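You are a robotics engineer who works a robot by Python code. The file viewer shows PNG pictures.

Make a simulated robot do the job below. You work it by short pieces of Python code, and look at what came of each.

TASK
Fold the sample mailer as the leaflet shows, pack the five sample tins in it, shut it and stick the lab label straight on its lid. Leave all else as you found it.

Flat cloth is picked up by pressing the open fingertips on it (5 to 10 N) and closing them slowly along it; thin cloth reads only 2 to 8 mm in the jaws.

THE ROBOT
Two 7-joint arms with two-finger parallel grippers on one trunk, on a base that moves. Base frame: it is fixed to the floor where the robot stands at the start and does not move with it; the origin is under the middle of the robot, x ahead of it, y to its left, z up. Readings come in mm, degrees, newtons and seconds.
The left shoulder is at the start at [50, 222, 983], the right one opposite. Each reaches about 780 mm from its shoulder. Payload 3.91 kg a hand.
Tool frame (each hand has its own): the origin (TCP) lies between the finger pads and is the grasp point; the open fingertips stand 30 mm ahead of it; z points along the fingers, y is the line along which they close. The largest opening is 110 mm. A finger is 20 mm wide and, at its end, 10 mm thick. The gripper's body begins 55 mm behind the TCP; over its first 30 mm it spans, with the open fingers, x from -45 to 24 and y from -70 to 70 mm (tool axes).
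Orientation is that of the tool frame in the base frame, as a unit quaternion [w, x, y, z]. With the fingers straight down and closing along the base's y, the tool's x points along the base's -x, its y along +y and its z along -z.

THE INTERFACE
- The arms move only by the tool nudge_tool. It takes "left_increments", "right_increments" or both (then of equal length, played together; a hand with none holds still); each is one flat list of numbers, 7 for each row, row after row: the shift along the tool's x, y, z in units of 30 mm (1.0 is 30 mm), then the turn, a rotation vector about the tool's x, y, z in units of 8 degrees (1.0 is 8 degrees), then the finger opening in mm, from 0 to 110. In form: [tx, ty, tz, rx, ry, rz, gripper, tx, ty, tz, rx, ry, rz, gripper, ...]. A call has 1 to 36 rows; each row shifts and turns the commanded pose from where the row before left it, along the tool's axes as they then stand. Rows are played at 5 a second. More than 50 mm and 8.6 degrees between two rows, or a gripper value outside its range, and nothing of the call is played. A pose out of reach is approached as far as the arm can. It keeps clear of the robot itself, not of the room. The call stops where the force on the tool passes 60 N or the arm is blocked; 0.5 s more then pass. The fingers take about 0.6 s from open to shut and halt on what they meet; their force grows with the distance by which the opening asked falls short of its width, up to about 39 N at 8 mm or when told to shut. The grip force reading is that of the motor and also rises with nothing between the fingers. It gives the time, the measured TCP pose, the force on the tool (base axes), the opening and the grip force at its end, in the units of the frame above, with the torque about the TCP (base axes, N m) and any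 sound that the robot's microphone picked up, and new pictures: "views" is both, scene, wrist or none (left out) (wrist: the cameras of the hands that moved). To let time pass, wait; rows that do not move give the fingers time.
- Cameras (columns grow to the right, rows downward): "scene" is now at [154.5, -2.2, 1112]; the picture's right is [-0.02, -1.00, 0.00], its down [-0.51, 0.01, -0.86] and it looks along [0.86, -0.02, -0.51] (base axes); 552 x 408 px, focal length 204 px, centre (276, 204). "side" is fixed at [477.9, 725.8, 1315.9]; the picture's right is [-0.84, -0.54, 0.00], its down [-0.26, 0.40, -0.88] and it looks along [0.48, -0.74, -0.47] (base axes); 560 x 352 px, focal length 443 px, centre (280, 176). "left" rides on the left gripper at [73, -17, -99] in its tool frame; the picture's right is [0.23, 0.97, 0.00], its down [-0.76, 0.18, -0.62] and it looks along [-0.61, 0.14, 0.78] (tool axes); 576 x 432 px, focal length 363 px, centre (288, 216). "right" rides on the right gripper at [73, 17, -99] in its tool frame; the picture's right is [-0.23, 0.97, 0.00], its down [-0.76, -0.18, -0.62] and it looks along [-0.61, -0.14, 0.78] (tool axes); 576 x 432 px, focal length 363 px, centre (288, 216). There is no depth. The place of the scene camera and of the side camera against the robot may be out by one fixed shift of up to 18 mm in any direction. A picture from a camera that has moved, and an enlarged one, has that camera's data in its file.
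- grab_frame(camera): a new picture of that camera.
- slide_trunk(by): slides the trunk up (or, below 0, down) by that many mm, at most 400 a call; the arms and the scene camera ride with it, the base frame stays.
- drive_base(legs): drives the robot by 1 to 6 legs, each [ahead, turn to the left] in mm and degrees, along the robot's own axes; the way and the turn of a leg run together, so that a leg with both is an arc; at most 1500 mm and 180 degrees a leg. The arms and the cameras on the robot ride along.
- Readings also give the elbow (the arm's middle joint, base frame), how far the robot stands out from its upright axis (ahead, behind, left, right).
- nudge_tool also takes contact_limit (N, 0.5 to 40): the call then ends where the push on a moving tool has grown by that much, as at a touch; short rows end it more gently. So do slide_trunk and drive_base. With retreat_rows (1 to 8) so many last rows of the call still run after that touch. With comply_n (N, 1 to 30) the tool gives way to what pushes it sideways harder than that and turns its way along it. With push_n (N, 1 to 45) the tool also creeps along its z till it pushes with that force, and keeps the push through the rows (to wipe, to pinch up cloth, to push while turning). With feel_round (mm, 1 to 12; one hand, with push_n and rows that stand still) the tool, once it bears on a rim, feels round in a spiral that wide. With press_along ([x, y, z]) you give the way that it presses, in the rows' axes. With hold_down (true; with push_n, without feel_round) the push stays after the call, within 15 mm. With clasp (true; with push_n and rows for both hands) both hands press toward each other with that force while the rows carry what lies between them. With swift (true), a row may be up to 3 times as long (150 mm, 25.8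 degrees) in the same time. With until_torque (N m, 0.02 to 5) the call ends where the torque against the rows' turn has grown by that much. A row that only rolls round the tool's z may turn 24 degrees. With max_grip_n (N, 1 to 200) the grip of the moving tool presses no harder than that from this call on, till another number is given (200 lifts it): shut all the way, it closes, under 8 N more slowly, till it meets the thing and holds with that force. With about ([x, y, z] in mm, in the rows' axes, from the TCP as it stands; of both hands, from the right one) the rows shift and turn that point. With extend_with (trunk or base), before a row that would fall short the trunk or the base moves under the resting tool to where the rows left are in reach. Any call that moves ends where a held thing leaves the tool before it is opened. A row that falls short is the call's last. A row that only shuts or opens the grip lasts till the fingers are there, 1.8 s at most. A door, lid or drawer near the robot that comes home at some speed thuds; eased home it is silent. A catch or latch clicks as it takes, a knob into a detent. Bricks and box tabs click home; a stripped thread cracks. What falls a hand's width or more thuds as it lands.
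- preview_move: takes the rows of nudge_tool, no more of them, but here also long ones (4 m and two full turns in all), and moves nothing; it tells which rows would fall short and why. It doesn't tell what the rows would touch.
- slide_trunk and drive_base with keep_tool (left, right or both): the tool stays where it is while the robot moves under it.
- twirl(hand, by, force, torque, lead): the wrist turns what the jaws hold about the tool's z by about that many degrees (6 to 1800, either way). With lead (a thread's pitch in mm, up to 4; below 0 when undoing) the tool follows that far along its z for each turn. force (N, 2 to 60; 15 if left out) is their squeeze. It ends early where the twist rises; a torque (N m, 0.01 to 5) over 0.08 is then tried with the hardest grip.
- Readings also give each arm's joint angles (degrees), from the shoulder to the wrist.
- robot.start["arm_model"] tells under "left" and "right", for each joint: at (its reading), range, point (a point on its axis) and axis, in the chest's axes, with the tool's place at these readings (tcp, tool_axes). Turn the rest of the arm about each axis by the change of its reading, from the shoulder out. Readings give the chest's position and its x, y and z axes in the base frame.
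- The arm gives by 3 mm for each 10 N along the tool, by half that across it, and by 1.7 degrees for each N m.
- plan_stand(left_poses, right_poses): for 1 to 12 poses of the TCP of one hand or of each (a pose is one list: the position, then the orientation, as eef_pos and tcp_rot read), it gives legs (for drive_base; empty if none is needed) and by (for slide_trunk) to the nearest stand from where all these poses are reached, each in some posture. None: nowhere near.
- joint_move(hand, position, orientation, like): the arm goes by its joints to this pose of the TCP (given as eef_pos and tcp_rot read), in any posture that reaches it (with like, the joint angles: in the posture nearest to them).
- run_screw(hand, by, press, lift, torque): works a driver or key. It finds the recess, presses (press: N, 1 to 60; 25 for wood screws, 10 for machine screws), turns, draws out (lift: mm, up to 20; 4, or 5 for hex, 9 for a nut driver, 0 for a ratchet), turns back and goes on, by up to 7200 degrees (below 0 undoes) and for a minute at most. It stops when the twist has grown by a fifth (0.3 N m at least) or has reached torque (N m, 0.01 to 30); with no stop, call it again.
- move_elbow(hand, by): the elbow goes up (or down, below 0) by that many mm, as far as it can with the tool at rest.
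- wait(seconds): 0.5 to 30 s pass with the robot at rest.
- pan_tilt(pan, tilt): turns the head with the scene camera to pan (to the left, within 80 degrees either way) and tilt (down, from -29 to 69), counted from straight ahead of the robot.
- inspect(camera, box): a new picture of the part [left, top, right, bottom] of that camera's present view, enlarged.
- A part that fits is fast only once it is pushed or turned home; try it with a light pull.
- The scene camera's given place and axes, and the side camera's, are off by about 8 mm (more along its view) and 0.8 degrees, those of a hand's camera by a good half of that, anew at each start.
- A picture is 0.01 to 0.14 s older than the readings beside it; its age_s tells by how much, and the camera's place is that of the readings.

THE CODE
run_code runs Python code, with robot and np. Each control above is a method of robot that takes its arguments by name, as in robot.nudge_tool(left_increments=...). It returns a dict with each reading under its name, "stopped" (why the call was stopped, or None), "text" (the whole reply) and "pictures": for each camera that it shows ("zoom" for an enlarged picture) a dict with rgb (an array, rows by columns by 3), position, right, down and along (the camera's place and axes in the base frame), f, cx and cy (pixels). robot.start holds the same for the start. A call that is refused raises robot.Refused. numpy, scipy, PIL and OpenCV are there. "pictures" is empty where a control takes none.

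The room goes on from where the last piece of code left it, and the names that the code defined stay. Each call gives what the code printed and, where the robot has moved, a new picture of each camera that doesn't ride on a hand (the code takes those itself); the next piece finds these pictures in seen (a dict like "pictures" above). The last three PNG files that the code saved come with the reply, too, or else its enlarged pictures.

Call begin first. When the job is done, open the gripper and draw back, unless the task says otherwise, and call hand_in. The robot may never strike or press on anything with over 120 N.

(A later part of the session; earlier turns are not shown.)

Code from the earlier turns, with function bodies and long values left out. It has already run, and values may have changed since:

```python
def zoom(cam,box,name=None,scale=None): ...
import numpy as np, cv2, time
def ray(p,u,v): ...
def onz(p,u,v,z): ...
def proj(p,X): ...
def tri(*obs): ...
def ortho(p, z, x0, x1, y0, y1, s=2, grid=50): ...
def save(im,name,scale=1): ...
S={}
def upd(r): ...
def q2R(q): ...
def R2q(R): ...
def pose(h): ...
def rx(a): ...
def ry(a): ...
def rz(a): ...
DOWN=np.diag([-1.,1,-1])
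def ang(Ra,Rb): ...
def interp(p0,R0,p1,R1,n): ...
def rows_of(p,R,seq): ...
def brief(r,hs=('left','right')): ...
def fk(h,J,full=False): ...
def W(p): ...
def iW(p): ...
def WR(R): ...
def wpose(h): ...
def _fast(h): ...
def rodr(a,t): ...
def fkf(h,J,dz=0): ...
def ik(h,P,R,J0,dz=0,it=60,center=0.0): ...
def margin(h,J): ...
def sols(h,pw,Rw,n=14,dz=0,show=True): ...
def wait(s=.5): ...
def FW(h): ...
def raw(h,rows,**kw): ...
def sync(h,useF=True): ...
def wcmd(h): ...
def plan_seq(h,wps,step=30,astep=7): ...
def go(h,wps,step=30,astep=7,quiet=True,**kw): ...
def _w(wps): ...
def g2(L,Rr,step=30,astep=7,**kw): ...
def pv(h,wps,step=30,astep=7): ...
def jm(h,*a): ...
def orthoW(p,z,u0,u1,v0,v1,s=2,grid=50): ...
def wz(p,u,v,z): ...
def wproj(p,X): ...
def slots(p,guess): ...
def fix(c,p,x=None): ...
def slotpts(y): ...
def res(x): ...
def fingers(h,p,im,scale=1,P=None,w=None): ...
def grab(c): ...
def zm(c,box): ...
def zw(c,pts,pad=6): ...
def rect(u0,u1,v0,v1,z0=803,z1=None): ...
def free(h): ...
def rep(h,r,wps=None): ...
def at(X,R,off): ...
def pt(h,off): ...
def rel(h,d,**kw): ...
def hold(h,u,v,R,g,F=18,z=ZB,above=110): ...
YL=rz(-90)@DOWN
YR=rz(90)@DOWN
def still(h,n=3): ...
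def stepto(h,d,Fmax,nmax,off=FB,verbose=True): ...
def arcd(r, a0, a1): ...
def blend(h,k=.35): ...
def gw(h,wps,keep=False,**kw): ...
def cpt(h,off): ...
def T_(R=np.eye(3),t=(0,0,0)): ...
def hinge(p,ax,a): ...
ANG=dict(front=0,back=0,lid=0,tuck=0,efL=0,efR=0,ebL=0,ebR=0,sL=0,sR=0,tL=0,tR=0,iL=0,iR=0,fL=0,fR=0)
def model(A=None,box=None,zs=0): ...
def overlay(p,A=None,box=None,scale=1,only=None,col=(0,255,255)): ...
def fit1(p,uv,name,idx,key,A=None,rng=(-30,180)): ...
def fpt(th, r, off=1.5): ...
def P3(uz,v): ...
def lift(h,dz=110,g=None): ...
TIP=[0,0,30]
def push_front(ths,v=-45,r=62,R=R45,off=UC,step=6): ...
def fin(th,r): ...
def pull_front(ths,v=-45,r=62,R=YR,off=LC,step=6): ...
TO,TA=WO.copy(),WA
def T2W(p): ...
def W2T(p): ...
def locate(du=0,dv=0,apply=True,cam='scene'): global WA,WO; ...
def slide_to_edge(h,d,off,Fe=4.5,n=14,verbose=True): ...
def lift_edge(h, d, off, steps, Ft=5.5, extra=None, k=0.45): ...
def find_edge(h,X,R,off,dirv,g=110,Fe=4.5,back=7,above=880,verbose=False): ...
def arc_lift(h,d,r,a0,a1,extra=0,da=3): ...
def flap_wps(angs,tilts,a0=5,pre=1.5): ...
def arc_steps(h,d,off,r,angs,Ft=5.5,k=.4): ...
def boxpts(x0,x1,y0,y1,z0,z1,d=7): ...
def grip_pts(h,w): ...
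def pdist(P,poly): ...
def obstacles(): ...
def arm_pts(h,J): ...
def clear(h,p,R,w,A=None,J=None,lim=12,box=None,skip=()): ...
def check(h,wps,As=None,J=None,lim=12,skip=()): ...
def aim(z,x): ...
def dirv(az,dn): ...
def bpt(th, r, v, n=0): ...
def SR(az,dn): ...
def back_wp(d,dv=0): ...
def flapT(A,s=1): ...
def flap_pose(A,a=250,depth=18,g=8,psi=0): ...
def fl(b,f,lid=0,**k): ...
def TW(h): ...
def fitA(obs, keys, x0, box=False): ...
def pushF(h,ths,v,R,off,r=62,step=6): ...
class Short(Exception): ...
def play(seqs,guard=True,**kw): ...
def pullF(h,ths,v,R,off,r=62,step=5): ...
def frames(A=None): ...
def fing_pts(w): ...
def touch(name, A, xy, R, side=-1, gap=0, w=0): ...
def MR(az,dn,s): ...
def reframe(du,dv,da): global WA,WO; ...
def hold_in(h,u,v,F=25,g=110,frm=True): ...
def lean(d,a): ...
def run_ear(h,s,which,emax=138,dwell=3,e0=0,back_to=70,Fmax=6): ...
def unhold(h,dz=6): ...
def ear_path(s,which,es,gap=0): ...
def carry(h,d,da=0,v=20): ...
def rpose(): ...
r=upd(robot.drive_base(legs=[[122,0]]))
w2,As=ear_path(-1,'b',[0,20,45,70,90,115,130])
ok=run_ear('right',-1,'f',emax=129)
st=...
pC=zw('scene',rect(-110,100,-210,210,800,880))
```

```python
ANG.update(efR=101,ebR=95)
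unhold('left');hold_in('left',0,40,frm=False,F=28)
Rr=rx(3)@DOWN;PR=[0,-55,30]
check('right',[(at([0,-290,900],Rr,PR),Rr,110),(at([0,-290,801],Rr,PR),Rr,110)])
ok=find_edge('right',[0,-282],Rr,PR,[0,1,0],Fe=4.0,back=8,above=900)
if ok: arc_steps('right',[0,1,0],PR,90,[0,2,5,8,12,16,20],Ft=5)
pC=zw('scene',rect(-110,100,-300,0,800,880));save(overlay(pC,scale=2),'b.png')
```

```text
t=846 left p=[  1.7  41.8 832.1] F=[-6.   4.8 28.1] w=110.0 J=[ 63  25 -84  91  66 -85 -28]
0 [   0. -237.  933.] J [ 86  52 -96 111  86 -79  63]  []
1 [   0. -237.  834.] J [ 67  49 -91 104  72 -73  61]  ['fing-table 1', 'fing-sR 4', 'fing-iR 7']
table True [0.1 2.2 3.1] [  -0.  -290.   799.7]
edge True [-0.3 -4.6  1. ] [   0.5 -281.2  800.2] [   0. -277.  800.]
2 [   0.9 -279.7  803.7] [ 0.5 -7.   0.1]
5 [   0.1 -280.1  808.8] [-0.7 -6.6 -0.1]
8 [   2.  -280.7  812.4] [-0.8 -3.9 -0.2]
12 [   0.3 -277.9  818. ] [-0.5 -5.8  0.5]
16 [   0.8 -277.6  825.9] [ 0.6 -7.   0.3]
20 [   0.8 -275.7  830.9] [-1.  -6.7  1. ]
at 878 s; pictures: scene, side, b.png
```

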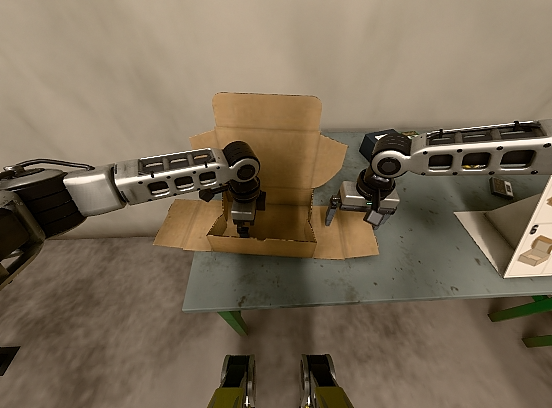

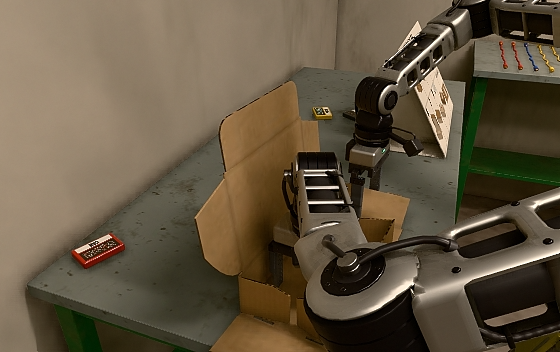

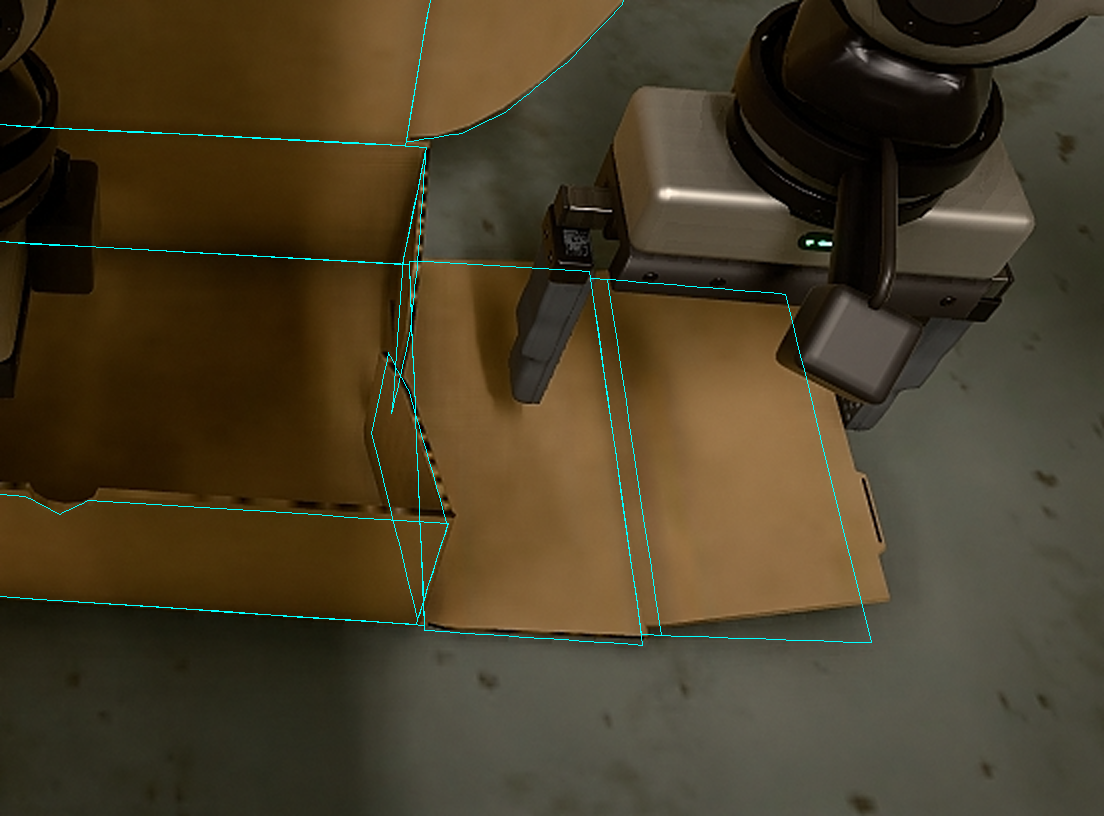

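```python
arc_steps('right',[0,1,0],PR,78,[23,27,31,36,41,46,52],Ft=5)
rel('right',[0,-16,-16],quiet=True,step=4);rel('right',[0,-15,0],quiet=True,step=6)
rel('right',[0,0,60],quiet=True)
pC=zw('scene',rect(-110,100,-300,0,800,880));save(overlay(pC,dict(tR=14,iR=8),scale=2),'b.png')
```

```text
27 [   0.6 -273.7  835.9] [-0.9 -5.7  0.3]
31 [   1.3 -267.8  840.7] [-0.6 -0.1  0.3]
lost
at 885 s; pictures: scene, side, b.png
```

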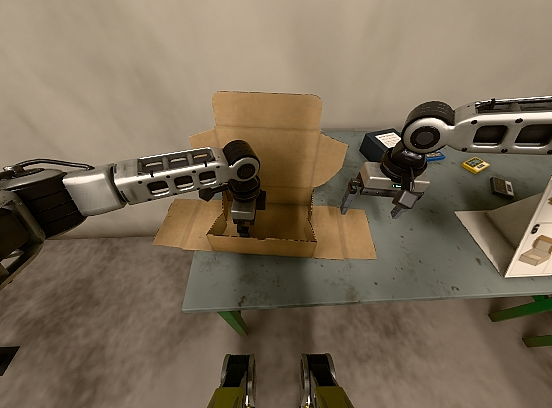

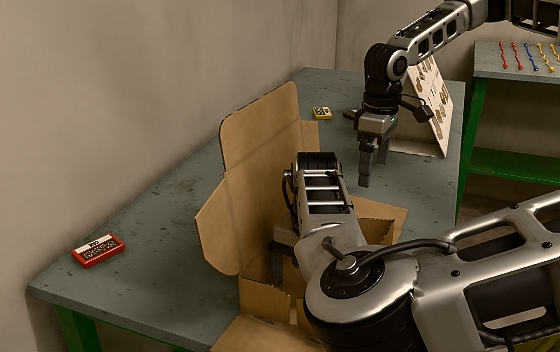

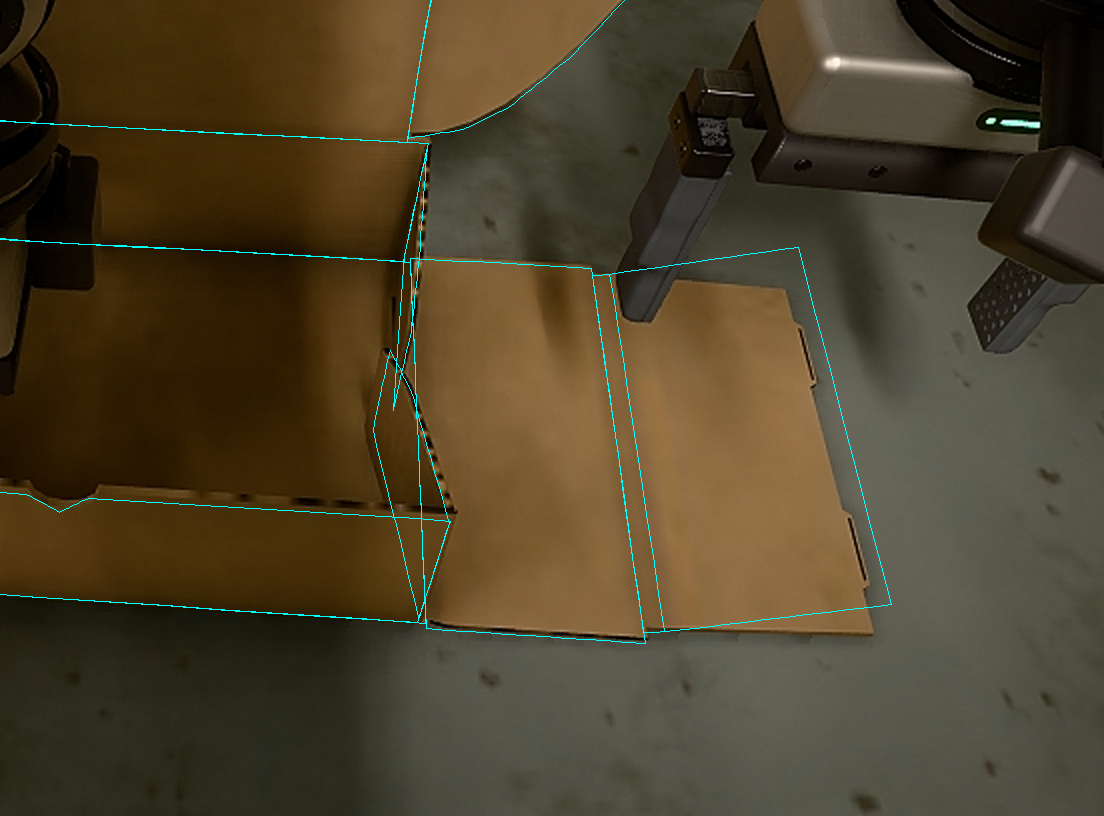

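```python
reframe(2,0,0)
Rr=rx(1.5)@DOWN
Rr=rx(2.5)@DOWN
ok=find_edge('right',[0,-282],Rr,PR,[0,1,0],Fe=4.0,back=7,above=850)
if ok: ok=arc_steps('right',[0,1,0],PR,80,[2,6,11,16,22,28,34,40,46,53,60],Ft=7)
pC=zw('scene',rect(-110,100,-300,0,800,880));save(overlay(pC,dict(tR=35,iR=25),scale=2),'b.png')
```

```text
table True [-0.3  0.5  4.1] [   0. -289.  799.]
edge True [ 0.6 -5.1  1.5] [   1.4 -281.9  801.3] [   0.  -278.7  799.5]
6 [   2.1 -281.4  806.6] [ 0.9 -6.5  0. ]
11 [   1.5 -279.9  813.5] [-0.  -8.   0.4]
16 [   1.1 -278.7  820.3] [ 1.4 -6.5  0.9]
22 [   1.7 -276.   829.3] [-0.  -7.8  0.4]
28 [   1.8 -272.1  836.8] [ 1.7 -8.2  1.3]
34 [   1.9 -268.3  844.7] [ 0.3 -7.5  3.8]
40 [   1.3 -262.2  851.6] [ 0.8 -5.9  3. ]
46 [   2.8 -256.1  857.5] [-0.7 -5.9  4.1]
53 [   1.5 -248.2  863.8] [ 1.2 -4.5  3.9]
60 [   0.6 -239.9  869.4] [ 0.7 -4.7  6. ]
at 926 s; pictures: scene, side, b.png
```

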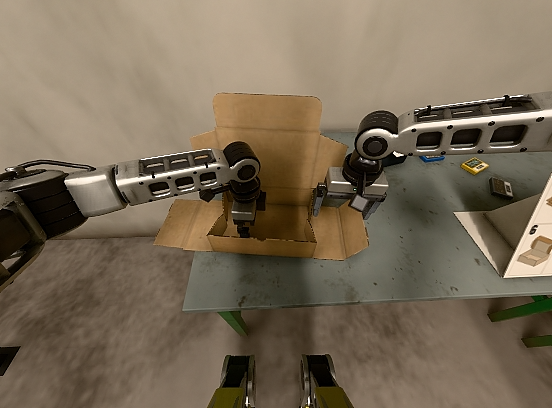

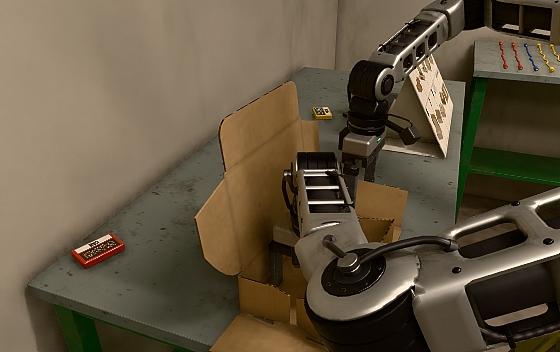

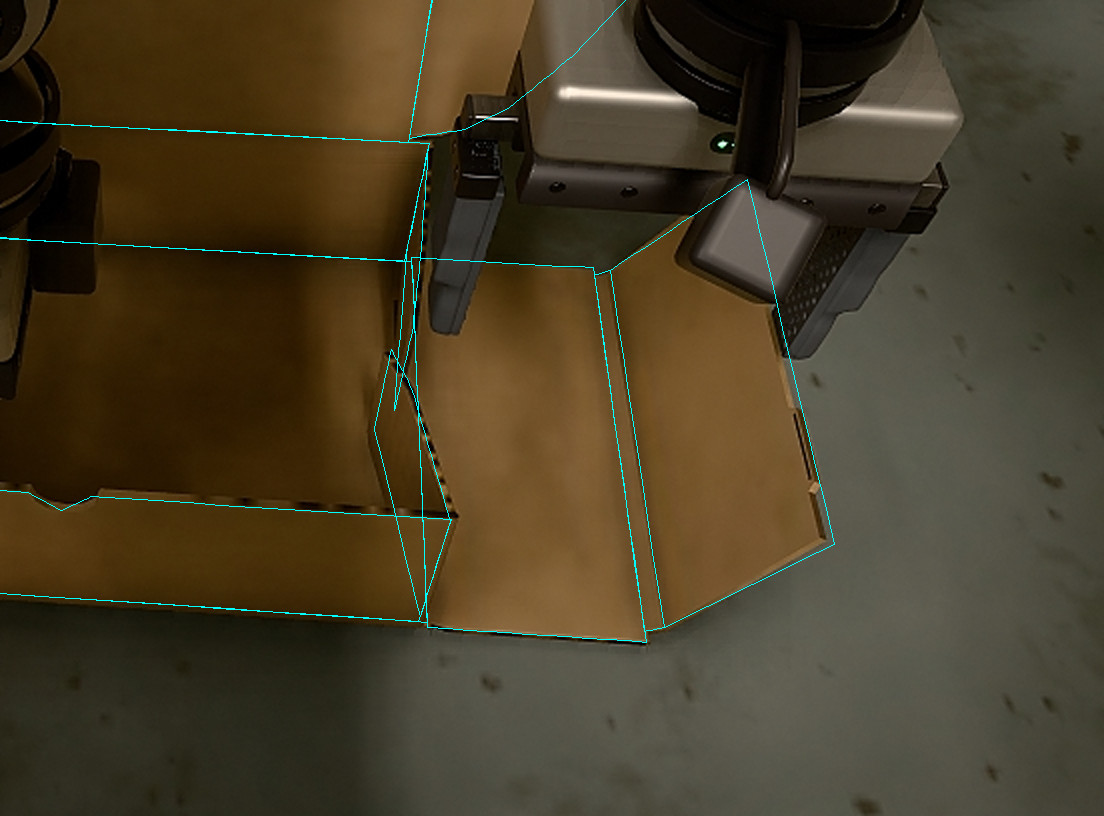

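```python
p,R=wcmd('right')
gw('right',[(p+[0,-12,-8],R),(p+[0,-25,-18],R),(p+[0,-38,-34],R),(p+[0,-50,-45],R)],keep=True,step=6,quiet=True)
rel('right',[0,0,80],quiet=True)
def sideA(s,o,t,i):
    n='L' if s>0 else 'R';return {'s'+n:o,'t'+n:t,'i'+n:i}
def side_pose(s,o,t,i,depth=38,g=0,u=0):
    T=frames(sideA(s,o,t,i))['i'+('L' if s>0 else 'R')]
    R=T[:3,:3]@aim([0,-s,0],[-1,0,0]);X=T[:3,:3]@[u,s*(209+depth),0]+T[:3,3]
    return (at(X,R,TIP),R,g)
path=[(0,24,18),(15,18,14),(30,14,10),(45,10,8),(60,8,6),(75,6,4),(90,6,4)]
w=[side_pose(-1,0,24,18,depth=95,g=64),side_pose(-1,0,24,18,depth=45,g=64)]+[side_pose(-1,*a,depth=45) for a in path]
check('right',w,[sideA(-1,0,14,10)]*2+[sideA(-1,*a) for a in path])
pC=zw('scene',rect(-110,100,-300,0,800,880));save(overlay(pC,dict(tR=14,iR=10),scale=2),'b.png')
```

```text
0 [   0. -301.  888.] J [ 51  70 -74  93 128 -56   3]  []
1 [   0. -264.  855.] J [ 37  62 -60  93 117 -56   8]  ['fing-table 4', 'fing-iR 7']
2 [   0. -264.  855.] J [ 30  60 -49  93 111 -60  10]  ['fing-iR -1']
3 [   0. -256.  880.] J [ 32  60 -47  99 103 -63  21]  ['fing-iR -1']
4 [   0. -241.  905.] J [ 39  60 -50 105  95 -67  34]  ['fing-iR -1']
5 [   0. -218.  928.] J [ 51  57 -59 109  88 -73  48]  ['fing-iR -1']
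6 [   0. -187.  946.] J [ 67  49 -73 110  83 -80  61]  ['fing-iR -1']
7 [   0. -153.  957.] J [ 81  39 -88 107  84 -84  72]  ['fing-iR -1']
8 [   0. -112.  958.] J [  92   21 -101   97   89  -89   80]  ['fing-iR -1']
at 930 s; pictures: scene, side, b.png
```

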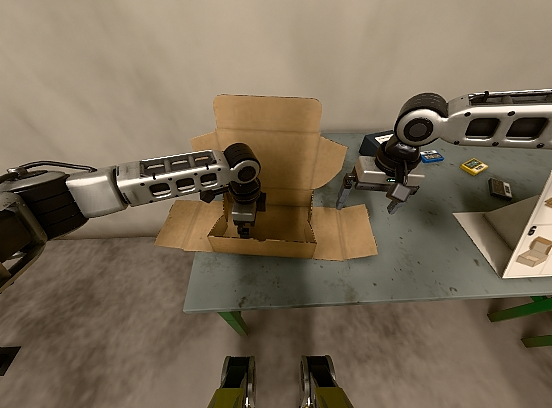

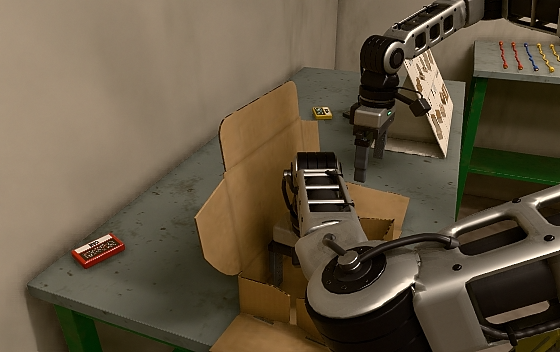

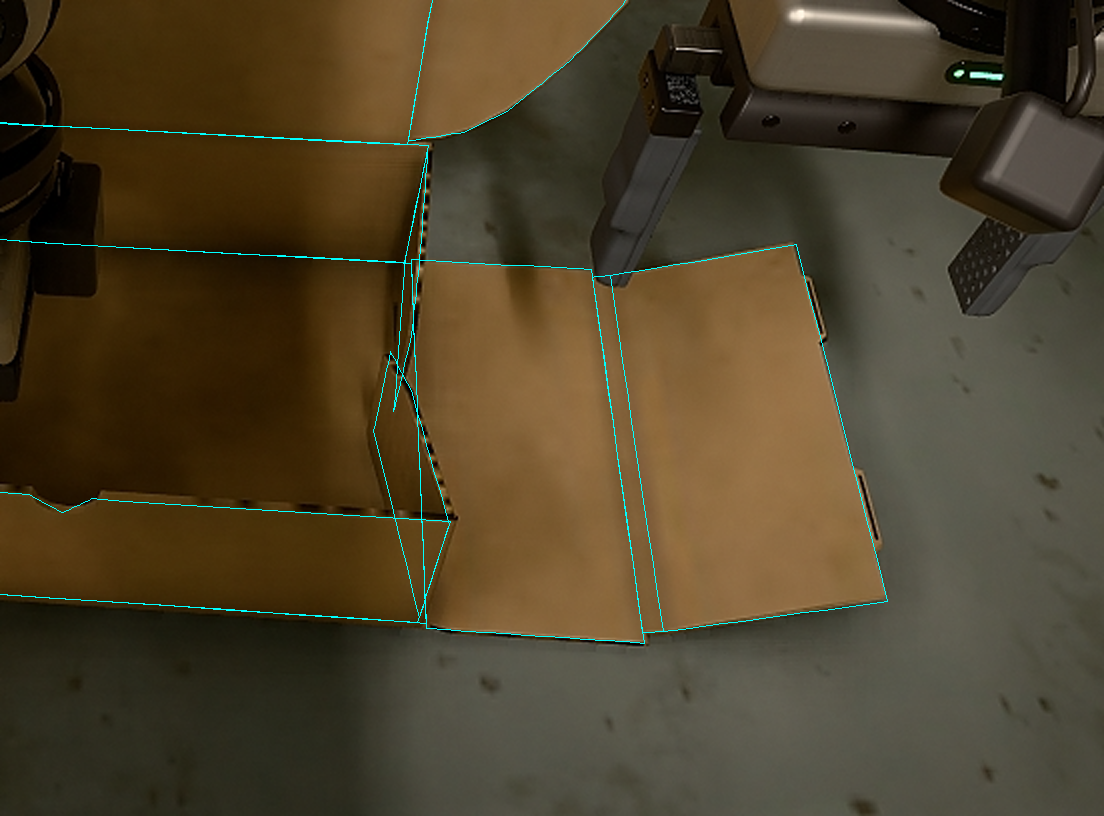

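```python
ANG.update(tR=14,iR=10)
unhold('left');hold_in('left',0,72,frm=False,F=22)
w0=side_pose(-1,0,22,16,depth=100,g=56)
gw('right',[(w0[0]+[0,0,30],w0[1],56),w0],step=20)
gw('right',[side_pose(-1,0,22,16,depth=45,g=56)],step=8,keep=True)
gw('right',[side_pose(-1,0,22,16,depth=45,g=g) for g in(40,25,15,7,7,7)],keep=True)
for seg in([(8,20,15),(15,18,14),(22,16,13),(30,15,12)],[(38,14,11),(45,13,10),(52,12,10),(60,11,9)],[(68,10,8),(75,9,8),(82,8,7)],[(86,8,7),(90,8,7)]):
    gw('right',[side_pose(-1,*a,depth=45,g=7) for a in seg],step=8,astep=4,keep=True)
    if np.linalg.norm(FW('right'))>10: break
pC=zw('scene',rect(-110,100,-250,0,800,960));save(overlay(pC,sideA(-1,88,8,7),scale=2),'b.png')
pR=grab('right');save(pR['rgb'],'a.png',1.5)
```

```text
t=934 left p=[  1.   72.6 832.1] F=[-1.7  4.  21.4] w=109.9 J=[ 63  30 -83  93  66 -84 -31]
t=937 right p=[   1.3 -310.2  883.8] F=[ 0.2 -0.8 -0.5] w=55.6 J=[ 70  71 -99  90 144 -54 -10]
t=939 right p=[   0.3 -267.6  848.5] F=[-0.8 -0.4 -0.3] w=55.6 J=[ 65  65 -99  91 143 -46  -9]
t=941 right p=[  -0.2 -267.9  848. ] F=[ 0.3 -0.5  0.2] w=7.4 J=[ 65  65 -99  91 143 -46  -9] ERR [-0.2 -0.3 -2.3]
t=943 right p=[   0.4 -238.2  907.7] F=[-0.2 -1.  -0.5] w=7.5 J=[  86   63 -109  106  112  -48   32]
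t=946 right p=[  -0.  -178.9  947.1] F=[-0.6 -1.2 -0.3] w=7.5 J=[  99   44 -112  109   96  -64   66]
t=948 right p=[   0.1 -128.   957.6] F=[ 0.9 -1.   0.5] w=7.6 J=[ 102   23 -113  100   96  -77   78]
t=950 right p=[   0.4 -105.5  956. ] F=[ 0.7 -1.4  1.1] w=7.5 J=[ 101   14 -114   94   98  -84   80]
at 950 s; pictures: scene, side, b.png, a.png
```

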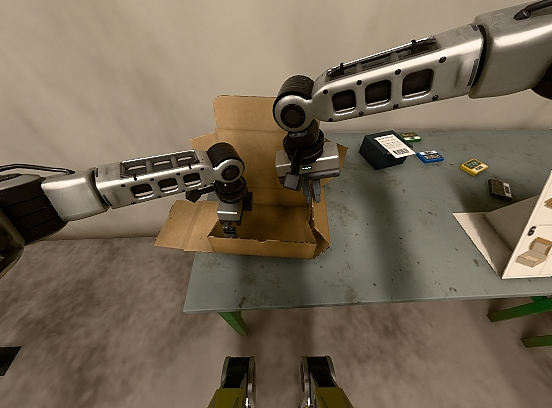

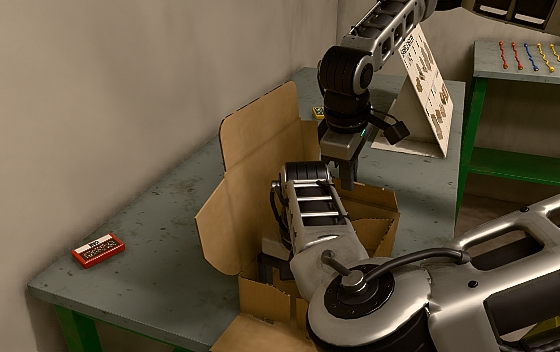

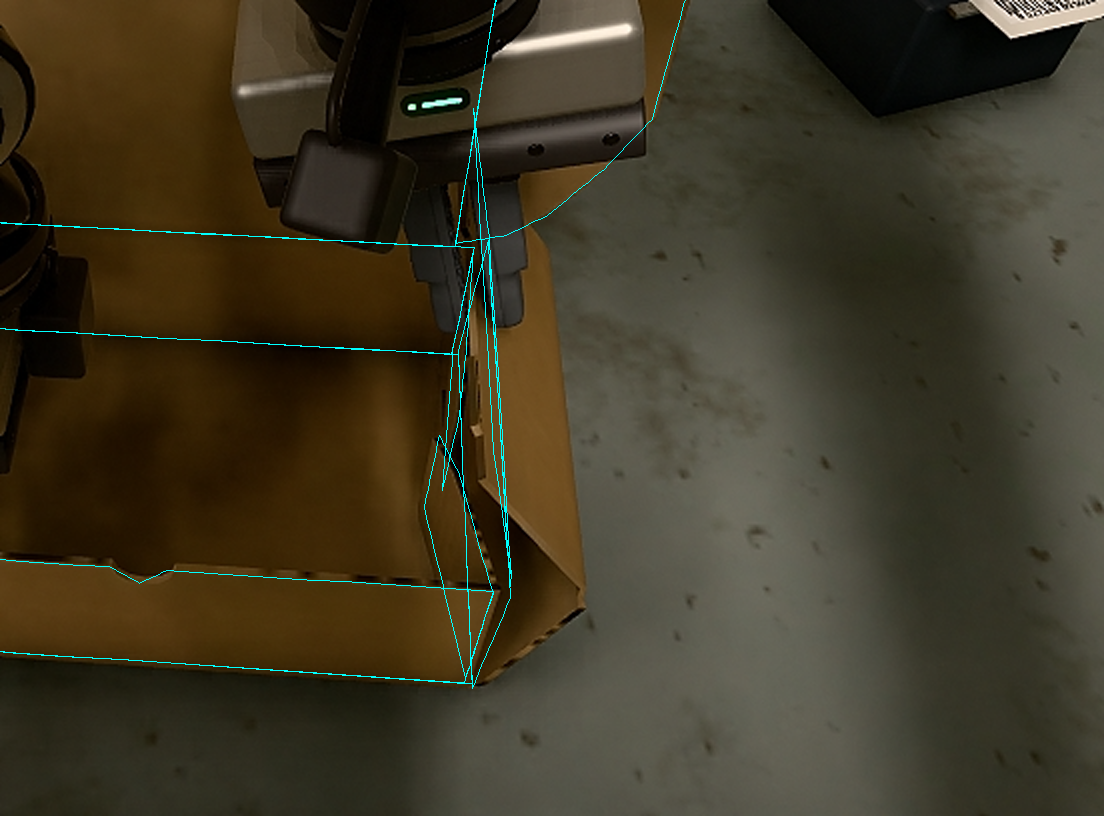

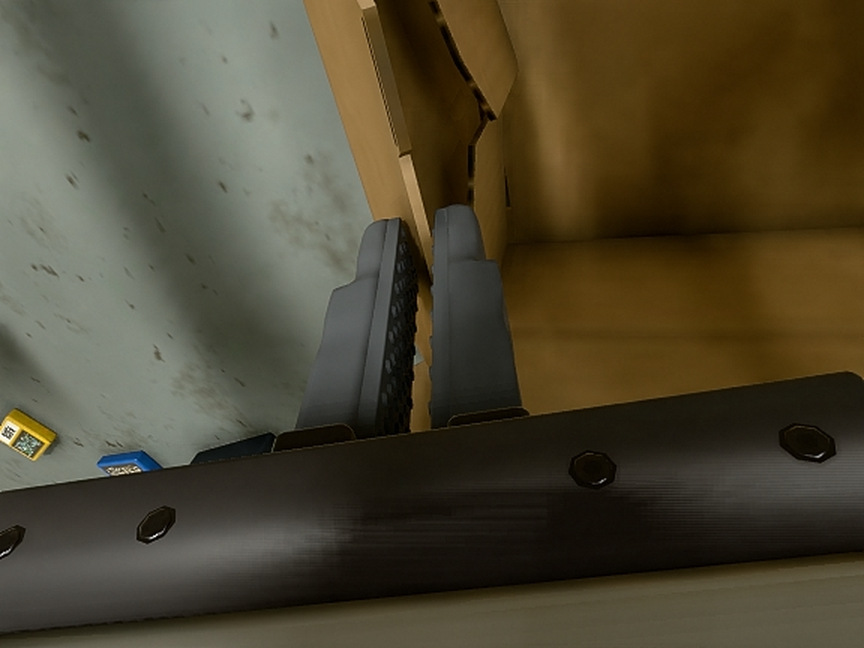

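```python
p,R=wcmd('right')
gw('right',[(p+[0,-12,0],R,12),(p+[0,-35,-2],rx(15)@R,16),(p+[0,-60,-5],rx(25)@R,30),(p+[0,-85,0],rx(30)@R,60)],keep=True,step=8,astep=4)
gw('right',[([0,-260,1000],rx(25)@DOWN,110)])
pC=zw('scene',rect(-110,100,-280,0,800,960));save(overlay(pC,sideA(-1,33,22,16),scale=2),'b.png')
```

```text
t=953 right p=[   0.1 -192.4  955.1] F=[-0.3 -0.1  0.2] w=59.9 J=[  98   50 -109  111   97  -62   62] ERR [ 0.1 -1.8 -1.8]
t=954 right p=[   0.1 -260.6  999.2] F=[ 0.2 -0.1  0. ] w=109.7 J=[  98   67 -104  111  109  -65   43]
at 954 s; pictures: scene, side, b.png
```

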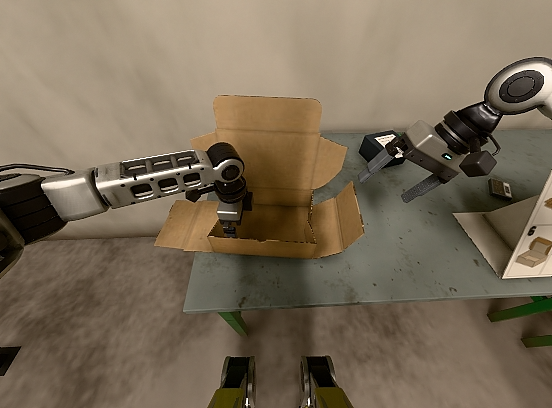

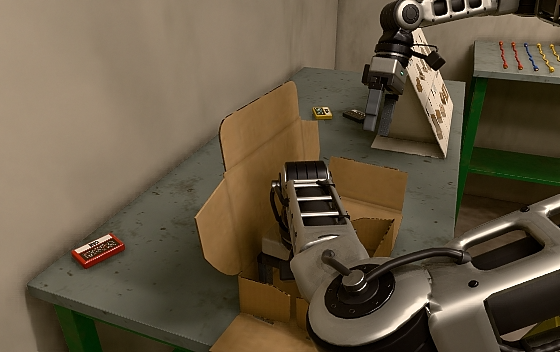

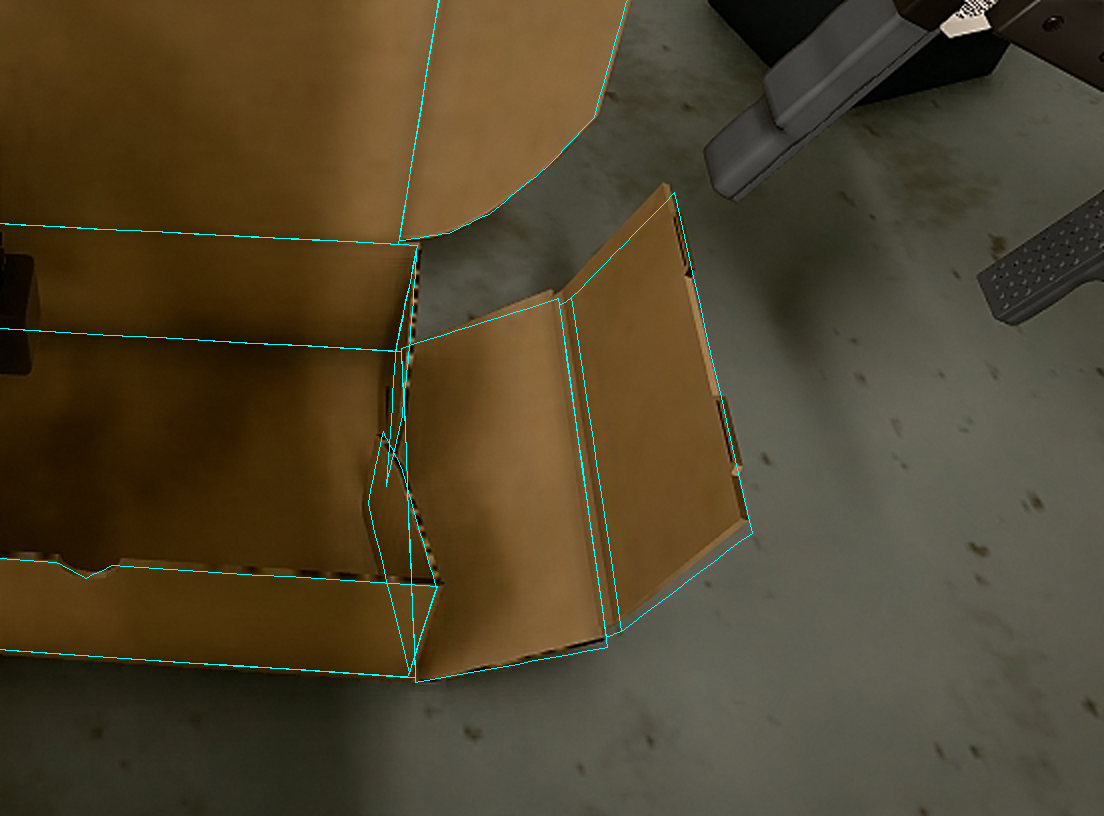

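```python
ANG.update(sR=36,tR=22,iR=15)
def TR(s,tilt): return rx(-s*tilt)@DOWN
def opt(s,o,a,off=1.5):
    t=np.radians(o);return np.array([0,s*(126+a*np.cos(t)+off*np.sin(t)),801.5+a*np.sin(t)-off*np.cos(t)])
def outer_wp(s,o,a=63,tilt=60,off=1.5,g=110):
    R=TR(s,tilt);return (at(opt(s,o,a,off),R,[0,s*g/2,30]),R,g)
w0=outer_wp(-1,36,off=9)
w=[(w0[0]-w0[1][:,2]*90+[0,0,15],w0[1],110),(w0[0]-w0[1][:,2]*60,w0[1],110),w0]
J=check('right',w)
os_=[36,50,65,80,90]
check('right',[outer_wp(-1,o) for o in os_],[dict(sR=o) for o in os_],J);
```

```text
0 [   0. -259.  954.] J [ 48  70 -65  99 137 -57   4]  []
1 [   0. -233.  924.] J [ 31  62 -47  98 124 -59  10]  []
2 [   0. -181.  894.] J [ 26  50 -41  97 110 -59  17]  ['fing-sR 7', 'fing-tR 9']
0 [   0. -176.  900.] J [ 23  47 -35  98 105 -62  19]  ['fing-sR 0', 'fing-tR 2', 'fing-iR 5', 'body-iR 11']
1 [   0. -166.  911.] J [ 22  45 -32 100 102 -64  23]  ['fing-sR -0', 'fing-tR 5', 'fing-iR 9']
2 [   0. -152.  921.] J [ 23  43 -32 101  99 -65  27]  ['fing-sR 0', 'fing-tR 7']
3 [   0. -137.  926.] J [ 24  41 -33 102  97 -65  30]  ['fing-sR 0', 'fing-tR 10']
4 [   0. -126.  927.] J [ 25  40 -34 103  96 -64  31]  ['fing-ebR 9', 'fing-sR -0', 'fing-tR 11']
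at 954 s; pictures: none, as the robot has not moved
```

```python
gw('right',w[:2],step=20,quiet=True);gw('right',w[2:],step=8)
for seg in([36,43,50,57,64],[71,78,84],[87,90]):
    gw('right',[outer_wp(-1,o) for o in seg],step=6,keep=True)
    if np.linalg.norm(FW('right'))>10: break
wait(3);print(FW('right'))
pC=zw('scene',rect(-110,100,-250,0,800,960));save(overlay(pC,sideA(-1,90,22,15),scale=2),'a.png')
gw('right',[outer_wp(-1,o) for o in(80,70,60,50)],step=8,keep=True,quiet=True)
p,R=wcmd('right');gw('right',[(p-R[:,2]*70+[0,-20,0],R),([0,-270,1010],TR(-1,25),110)])
pC=zw('scene',rect(-110,100,-250,0,800,960));save(overlay(pC,sideA(-1,62,22,15),scale=2),'b.png')
```

```text
t=958 right p=[  -1.1 -180.3  892.2] F=[-0.4 -0.9  0. ] w=109.7 J=[ 62  59 -94  96 144 -39  -4] ERR [-1.1  0.4 -1.7]
t=960 right p=[   0.6 -152.9  919.4] F=[ 0.5 -1.2  0.3] w=109.8 J=[ 67  57 -95 101 140 -36   5]
t=962 right p=[  -0.1 -134.7  925.7] F=[ 0.1 -1.6 -0.3] w=109.9 J=[ 69  55 -96 102 138 -34   9] ERR [-0.1 -2.1 -0.9]
t=962 right p=[  -0.2 -126.2  928.3] F=[-0.3 -0.6 -0.3] w=109.9 J=[ 69  54 -96 102 137 -33  10]
[-1.1 -2.3 -1.1]
t=970 right p=[   1.9 -270.4 1011.3] F=[-0.2  0.5  0.4] w=109.7 J=[ 94  68 -97 110 108 -69  43] ERR [ 1.9 -0.4  1.3]
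at 969 s; pictures: scene, side, a.png, b.png
```

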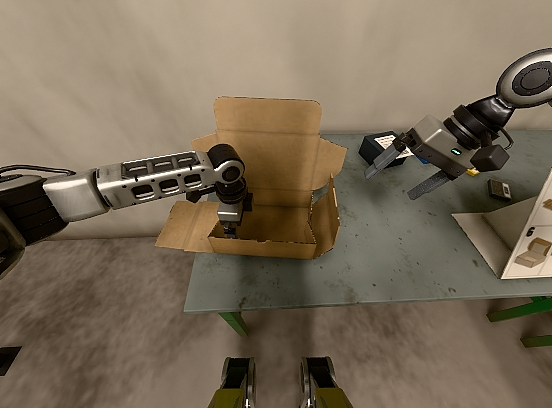

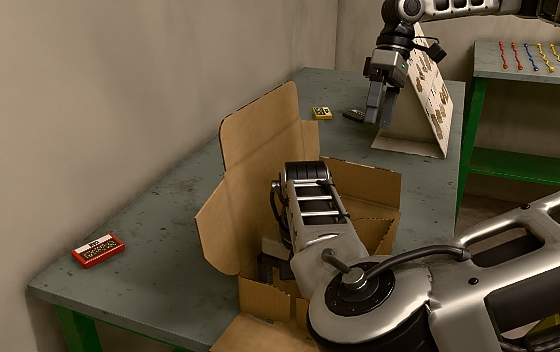

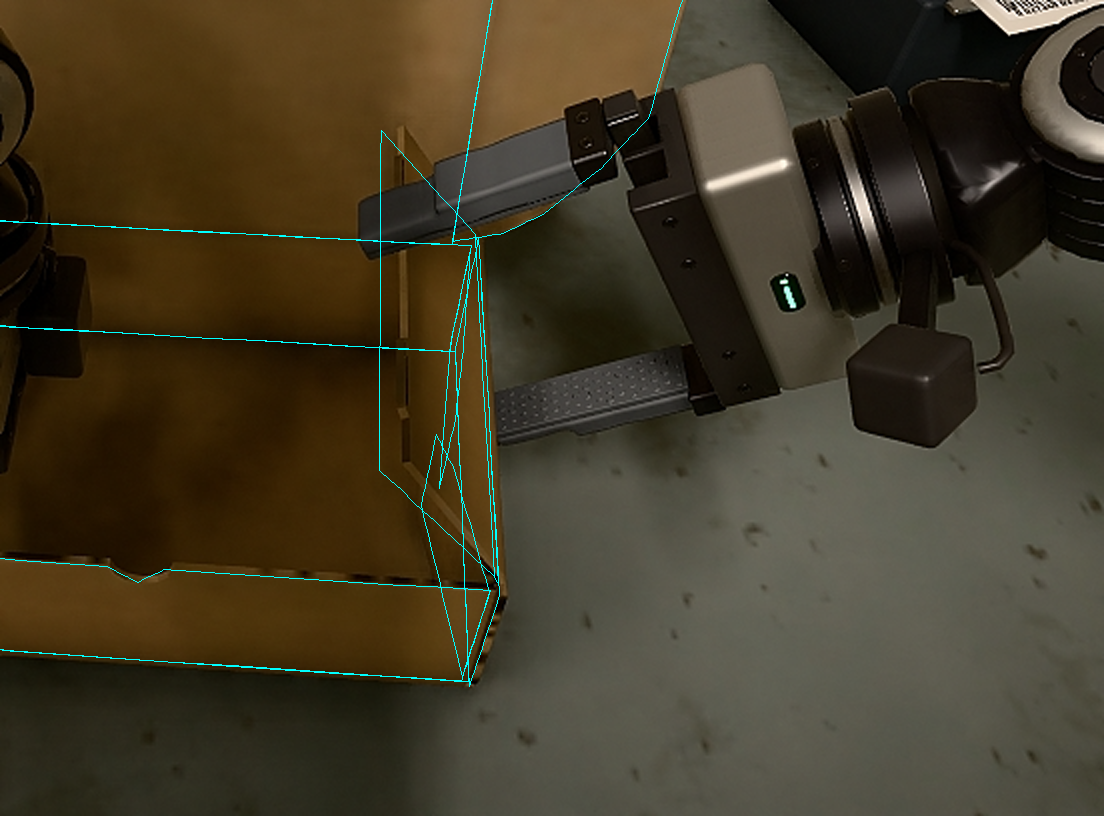

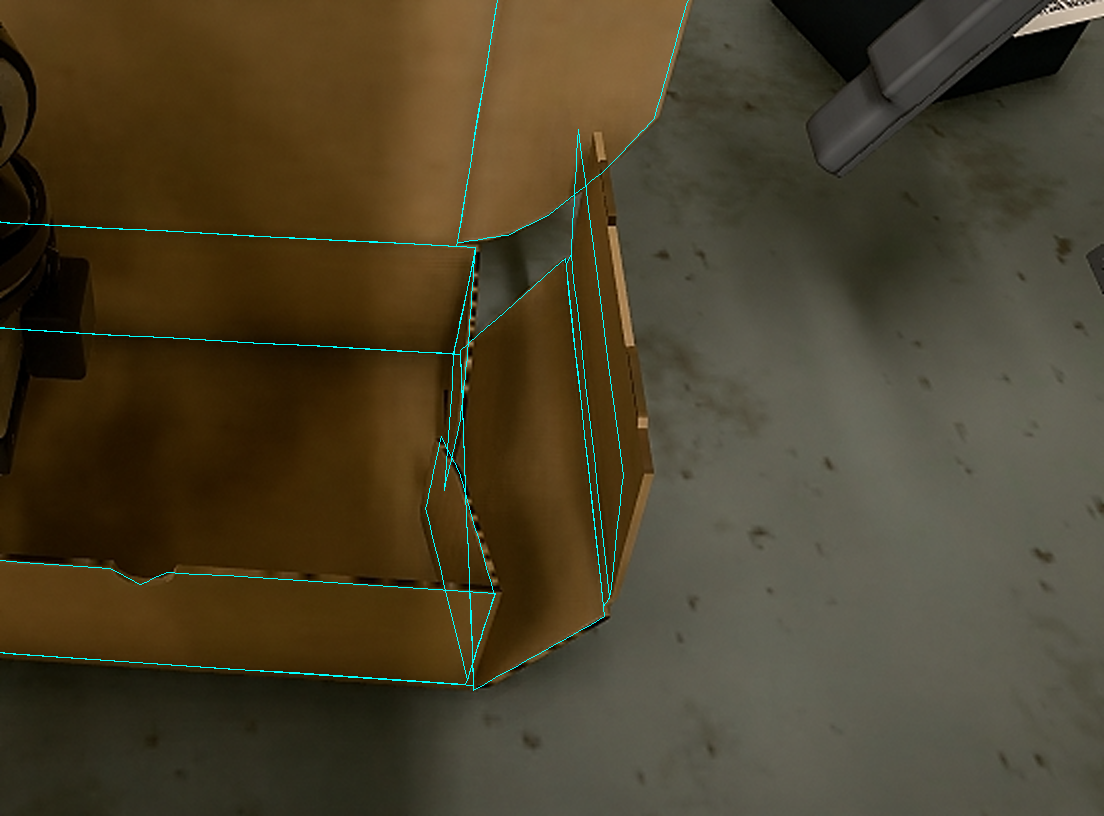

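```python
ANG.update(sR=61,tR=18,iR=13)
unhold('left');gw('left',[(at([-3,72,905],YL,TIP),YL,110),([-30,220,1000],YL,110)],quiet=True)
check('right',[([-10,-120,1060],rz(45)@DOWN,110),([-3,-38,1030],YR,110),(at([-3,-38,905],YR,TIP),YR,110),(at([0,-38,803],YR,TIP),YR,110)],lim=20)
print('table edge',T2W([-150,333,0]),T2W([50,337,0]))
pathL=[(0,82,85),(8,82,83),(15,81,80),(23,80,76),(30,78,72),(38,74,68),(45,70,65),(53,66,62),(60,64,60),(68,63,60),(75,63,60),(82,63,60),(87,63,60),(90,63,60)]
w0=outer_wp(1,0,82,85,off=12)
w=[([-20,260,1000],rz(-30)@DOWN,110),([-10,330,930],TR(1,50),110),(w0[0]-w0[1][:,2]*95,w0[1],110),w0]
J=check('left',w)
check('left',[outer_wp(1,*x) for x in pathL[::2]],[dict(sL=x[0]) for x in pathL[::2]],J);
```

```text
0 [ -10 -120 1060] J [105  30 -96 105 103 -88  33]  []
1 [  -3  -38 1030] J [100  15 -96  93  99 -86  -9]  []
2 [ -3. -38. 935.] J [ 87  14 -98  92  87 -82  -8]  ['fing-lid 18']
3 [  0. -38. 833.] J [ 71  12 -96  83  73 -78 -12]  ['fing-table 3', 'fing-floor 0', 'fing-front 10', 'fing-back 9', 'fing-lid 9', 'body-front 14', 'body-back 15', 'body-lid 10']
table edge [-126.3  166.1    0. ] [ 72.6 187.2   0. ]
0 [ -20  260 1000] J [ 85  63 -83 106  88 -93   9]  []
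1 [-10 330 930] J [ 53  65 -61  66 128 -87 -12]  []
2 [  0. 328. 855.] J [ 44  70 -72  76 164 -84 -30] IKERR 128 4 ['fing-table -15', 'body-table -10']
3 [  0. 233. 847.] J [  35   34  -31   35  127 -104  -26]  ['fing-table -23', 'fing-sL 12', 'fing-tL 10', 'fing-iL 4', 'body-table -18', 'body-iL 9', 'arm-table 8']
0 [  0. 233. 857.] J [  33   34  -23   39  122 -105  -22]  ['fing-table -13', 'fing-sL 5', 'fing-tL 0', 'fing-iL -1', 'body-table -8', 'body-iL 10']
1 [  0. 225. 880.] J [ 28  38 -21  54 121 -99 -14]  ['fing-table 11', 'fing-sL 4', 'fing-tL 0', 'fing-iL 0', 'body-iL 9']
2 [  0. 206. 901.] J [ 26  42 -22  69 118 -91  -4]  ['fing-sL 1', 'fing-tL 0', 'fing-iL 1', 'body-iL 8']
3 [  0. 181. 912.] J [ 27  44 -25  79 114 -85   4]  ['fing-sL 0', 'fing-tL 2', 'fing-iL 5', 'body-iL 4']
4 [  0. 158. 919.] J [ 29  45 -29  86 110 -81  10]  ['fing-sL -0', 'fing-tL 6', 'fing-iL 9', 'body-iL 5']
5 [  0. 142. 925.] J [ 29  45 -30  88 109 -79  13]  ['fing-sL 0', 'fing-tL 9']
6 [  0. 129. 927.] J [ 30  44 -31  90 109 -78  14]  ['fing-sL 0', 'fing-tL 10']
at 973 s; pictures: scene, side
```

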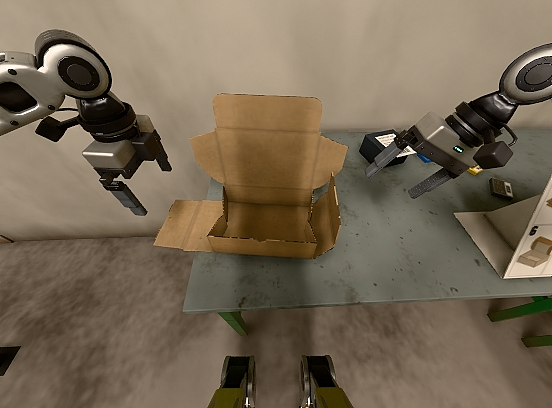

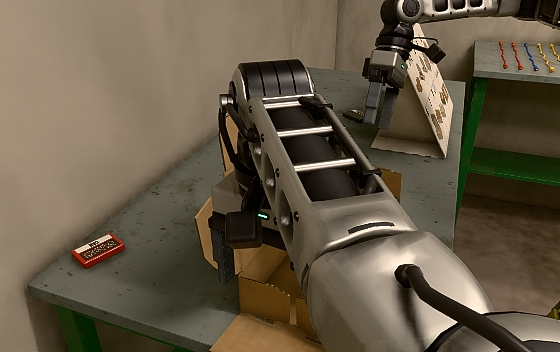

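```python
gw('right',[([-10,-120,1060],rz(45)@DOWN,110),([-3,-38,1030],YR,110)],quiet=True)
hold_in('right',0,-38,F=22)
def ow(o,a,t,off=1.5,u=-15):
    w=outer_wp(1,o,a,t,off);return (w[0]+[u,0,0],w[1],110)
w=[([-80,260,1000],rz(-30)@DOWN,110),([-110,260,930],TR(1,50),110),ow(0,88,84,13,-110),ow(0,88,84,13,-15)]
J=check('left',w);pv('left',w)
```

```text
t=982 right p=[  0.4 -37.9 831.9] F=[-3.  -5.  22.5] w=109.7 J=[  79   10 -107   82   81  -70  -11]
0 [ -80  260 1000] J [ 80  73 -78 120  89 -94  13]  []
1 [-110  260  930] J [ 50  85 -73 103 136 -65  -8]  []
2 [-110.  238.  846.] J [  7  52 -26  70 139 -92 -25]  ['fing-table -24', 'body-table -18', 'arm-table 11']
3 [-15. 238. 846.] J [  30   36  -24   42  123 -104  -23]  ['fing-table -24', 'fing-iL 4', 'body-table -18', 'arm-table 11']
every row is in reach
at 982 s; pictures: scene, side
```

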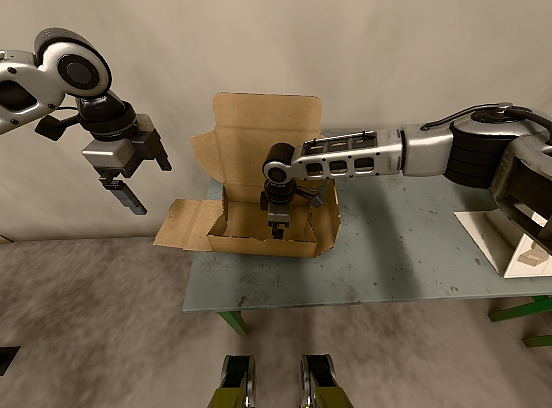

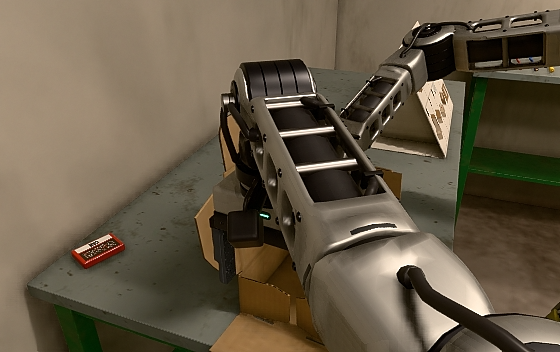

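```python
gw('left',w[:3],step=20,astep=6)
pL=grab('left');im=overlay(pL,scale=1.5);fingers('left',pL,im,1.5);save(im,'a.png')
gw('left',w[3:],step=8,contact_limit=4)
pC=zw('scene',rect(-110,100,100,330,780,920));save(overlay(pC,scale=2),'b.png')
```

```text
t=988 left p=[-112.8  238.1  848.1] F=[-0.4  0.3  0. ] w=110.0 J=[ 29  64 -68  72 164 -83 -40] ERR [-2.8  0.   1.8]
t=993 left p=[-15.6 240.4 846.7] F=[-0.5 -0.1  0. ] w=110.0 J=[ 36  42 -49  42 144 -98 -29] ERR [-0.6  2.3  0.4]
at 993 s; pictures: scene, side, a.png, b.png
```

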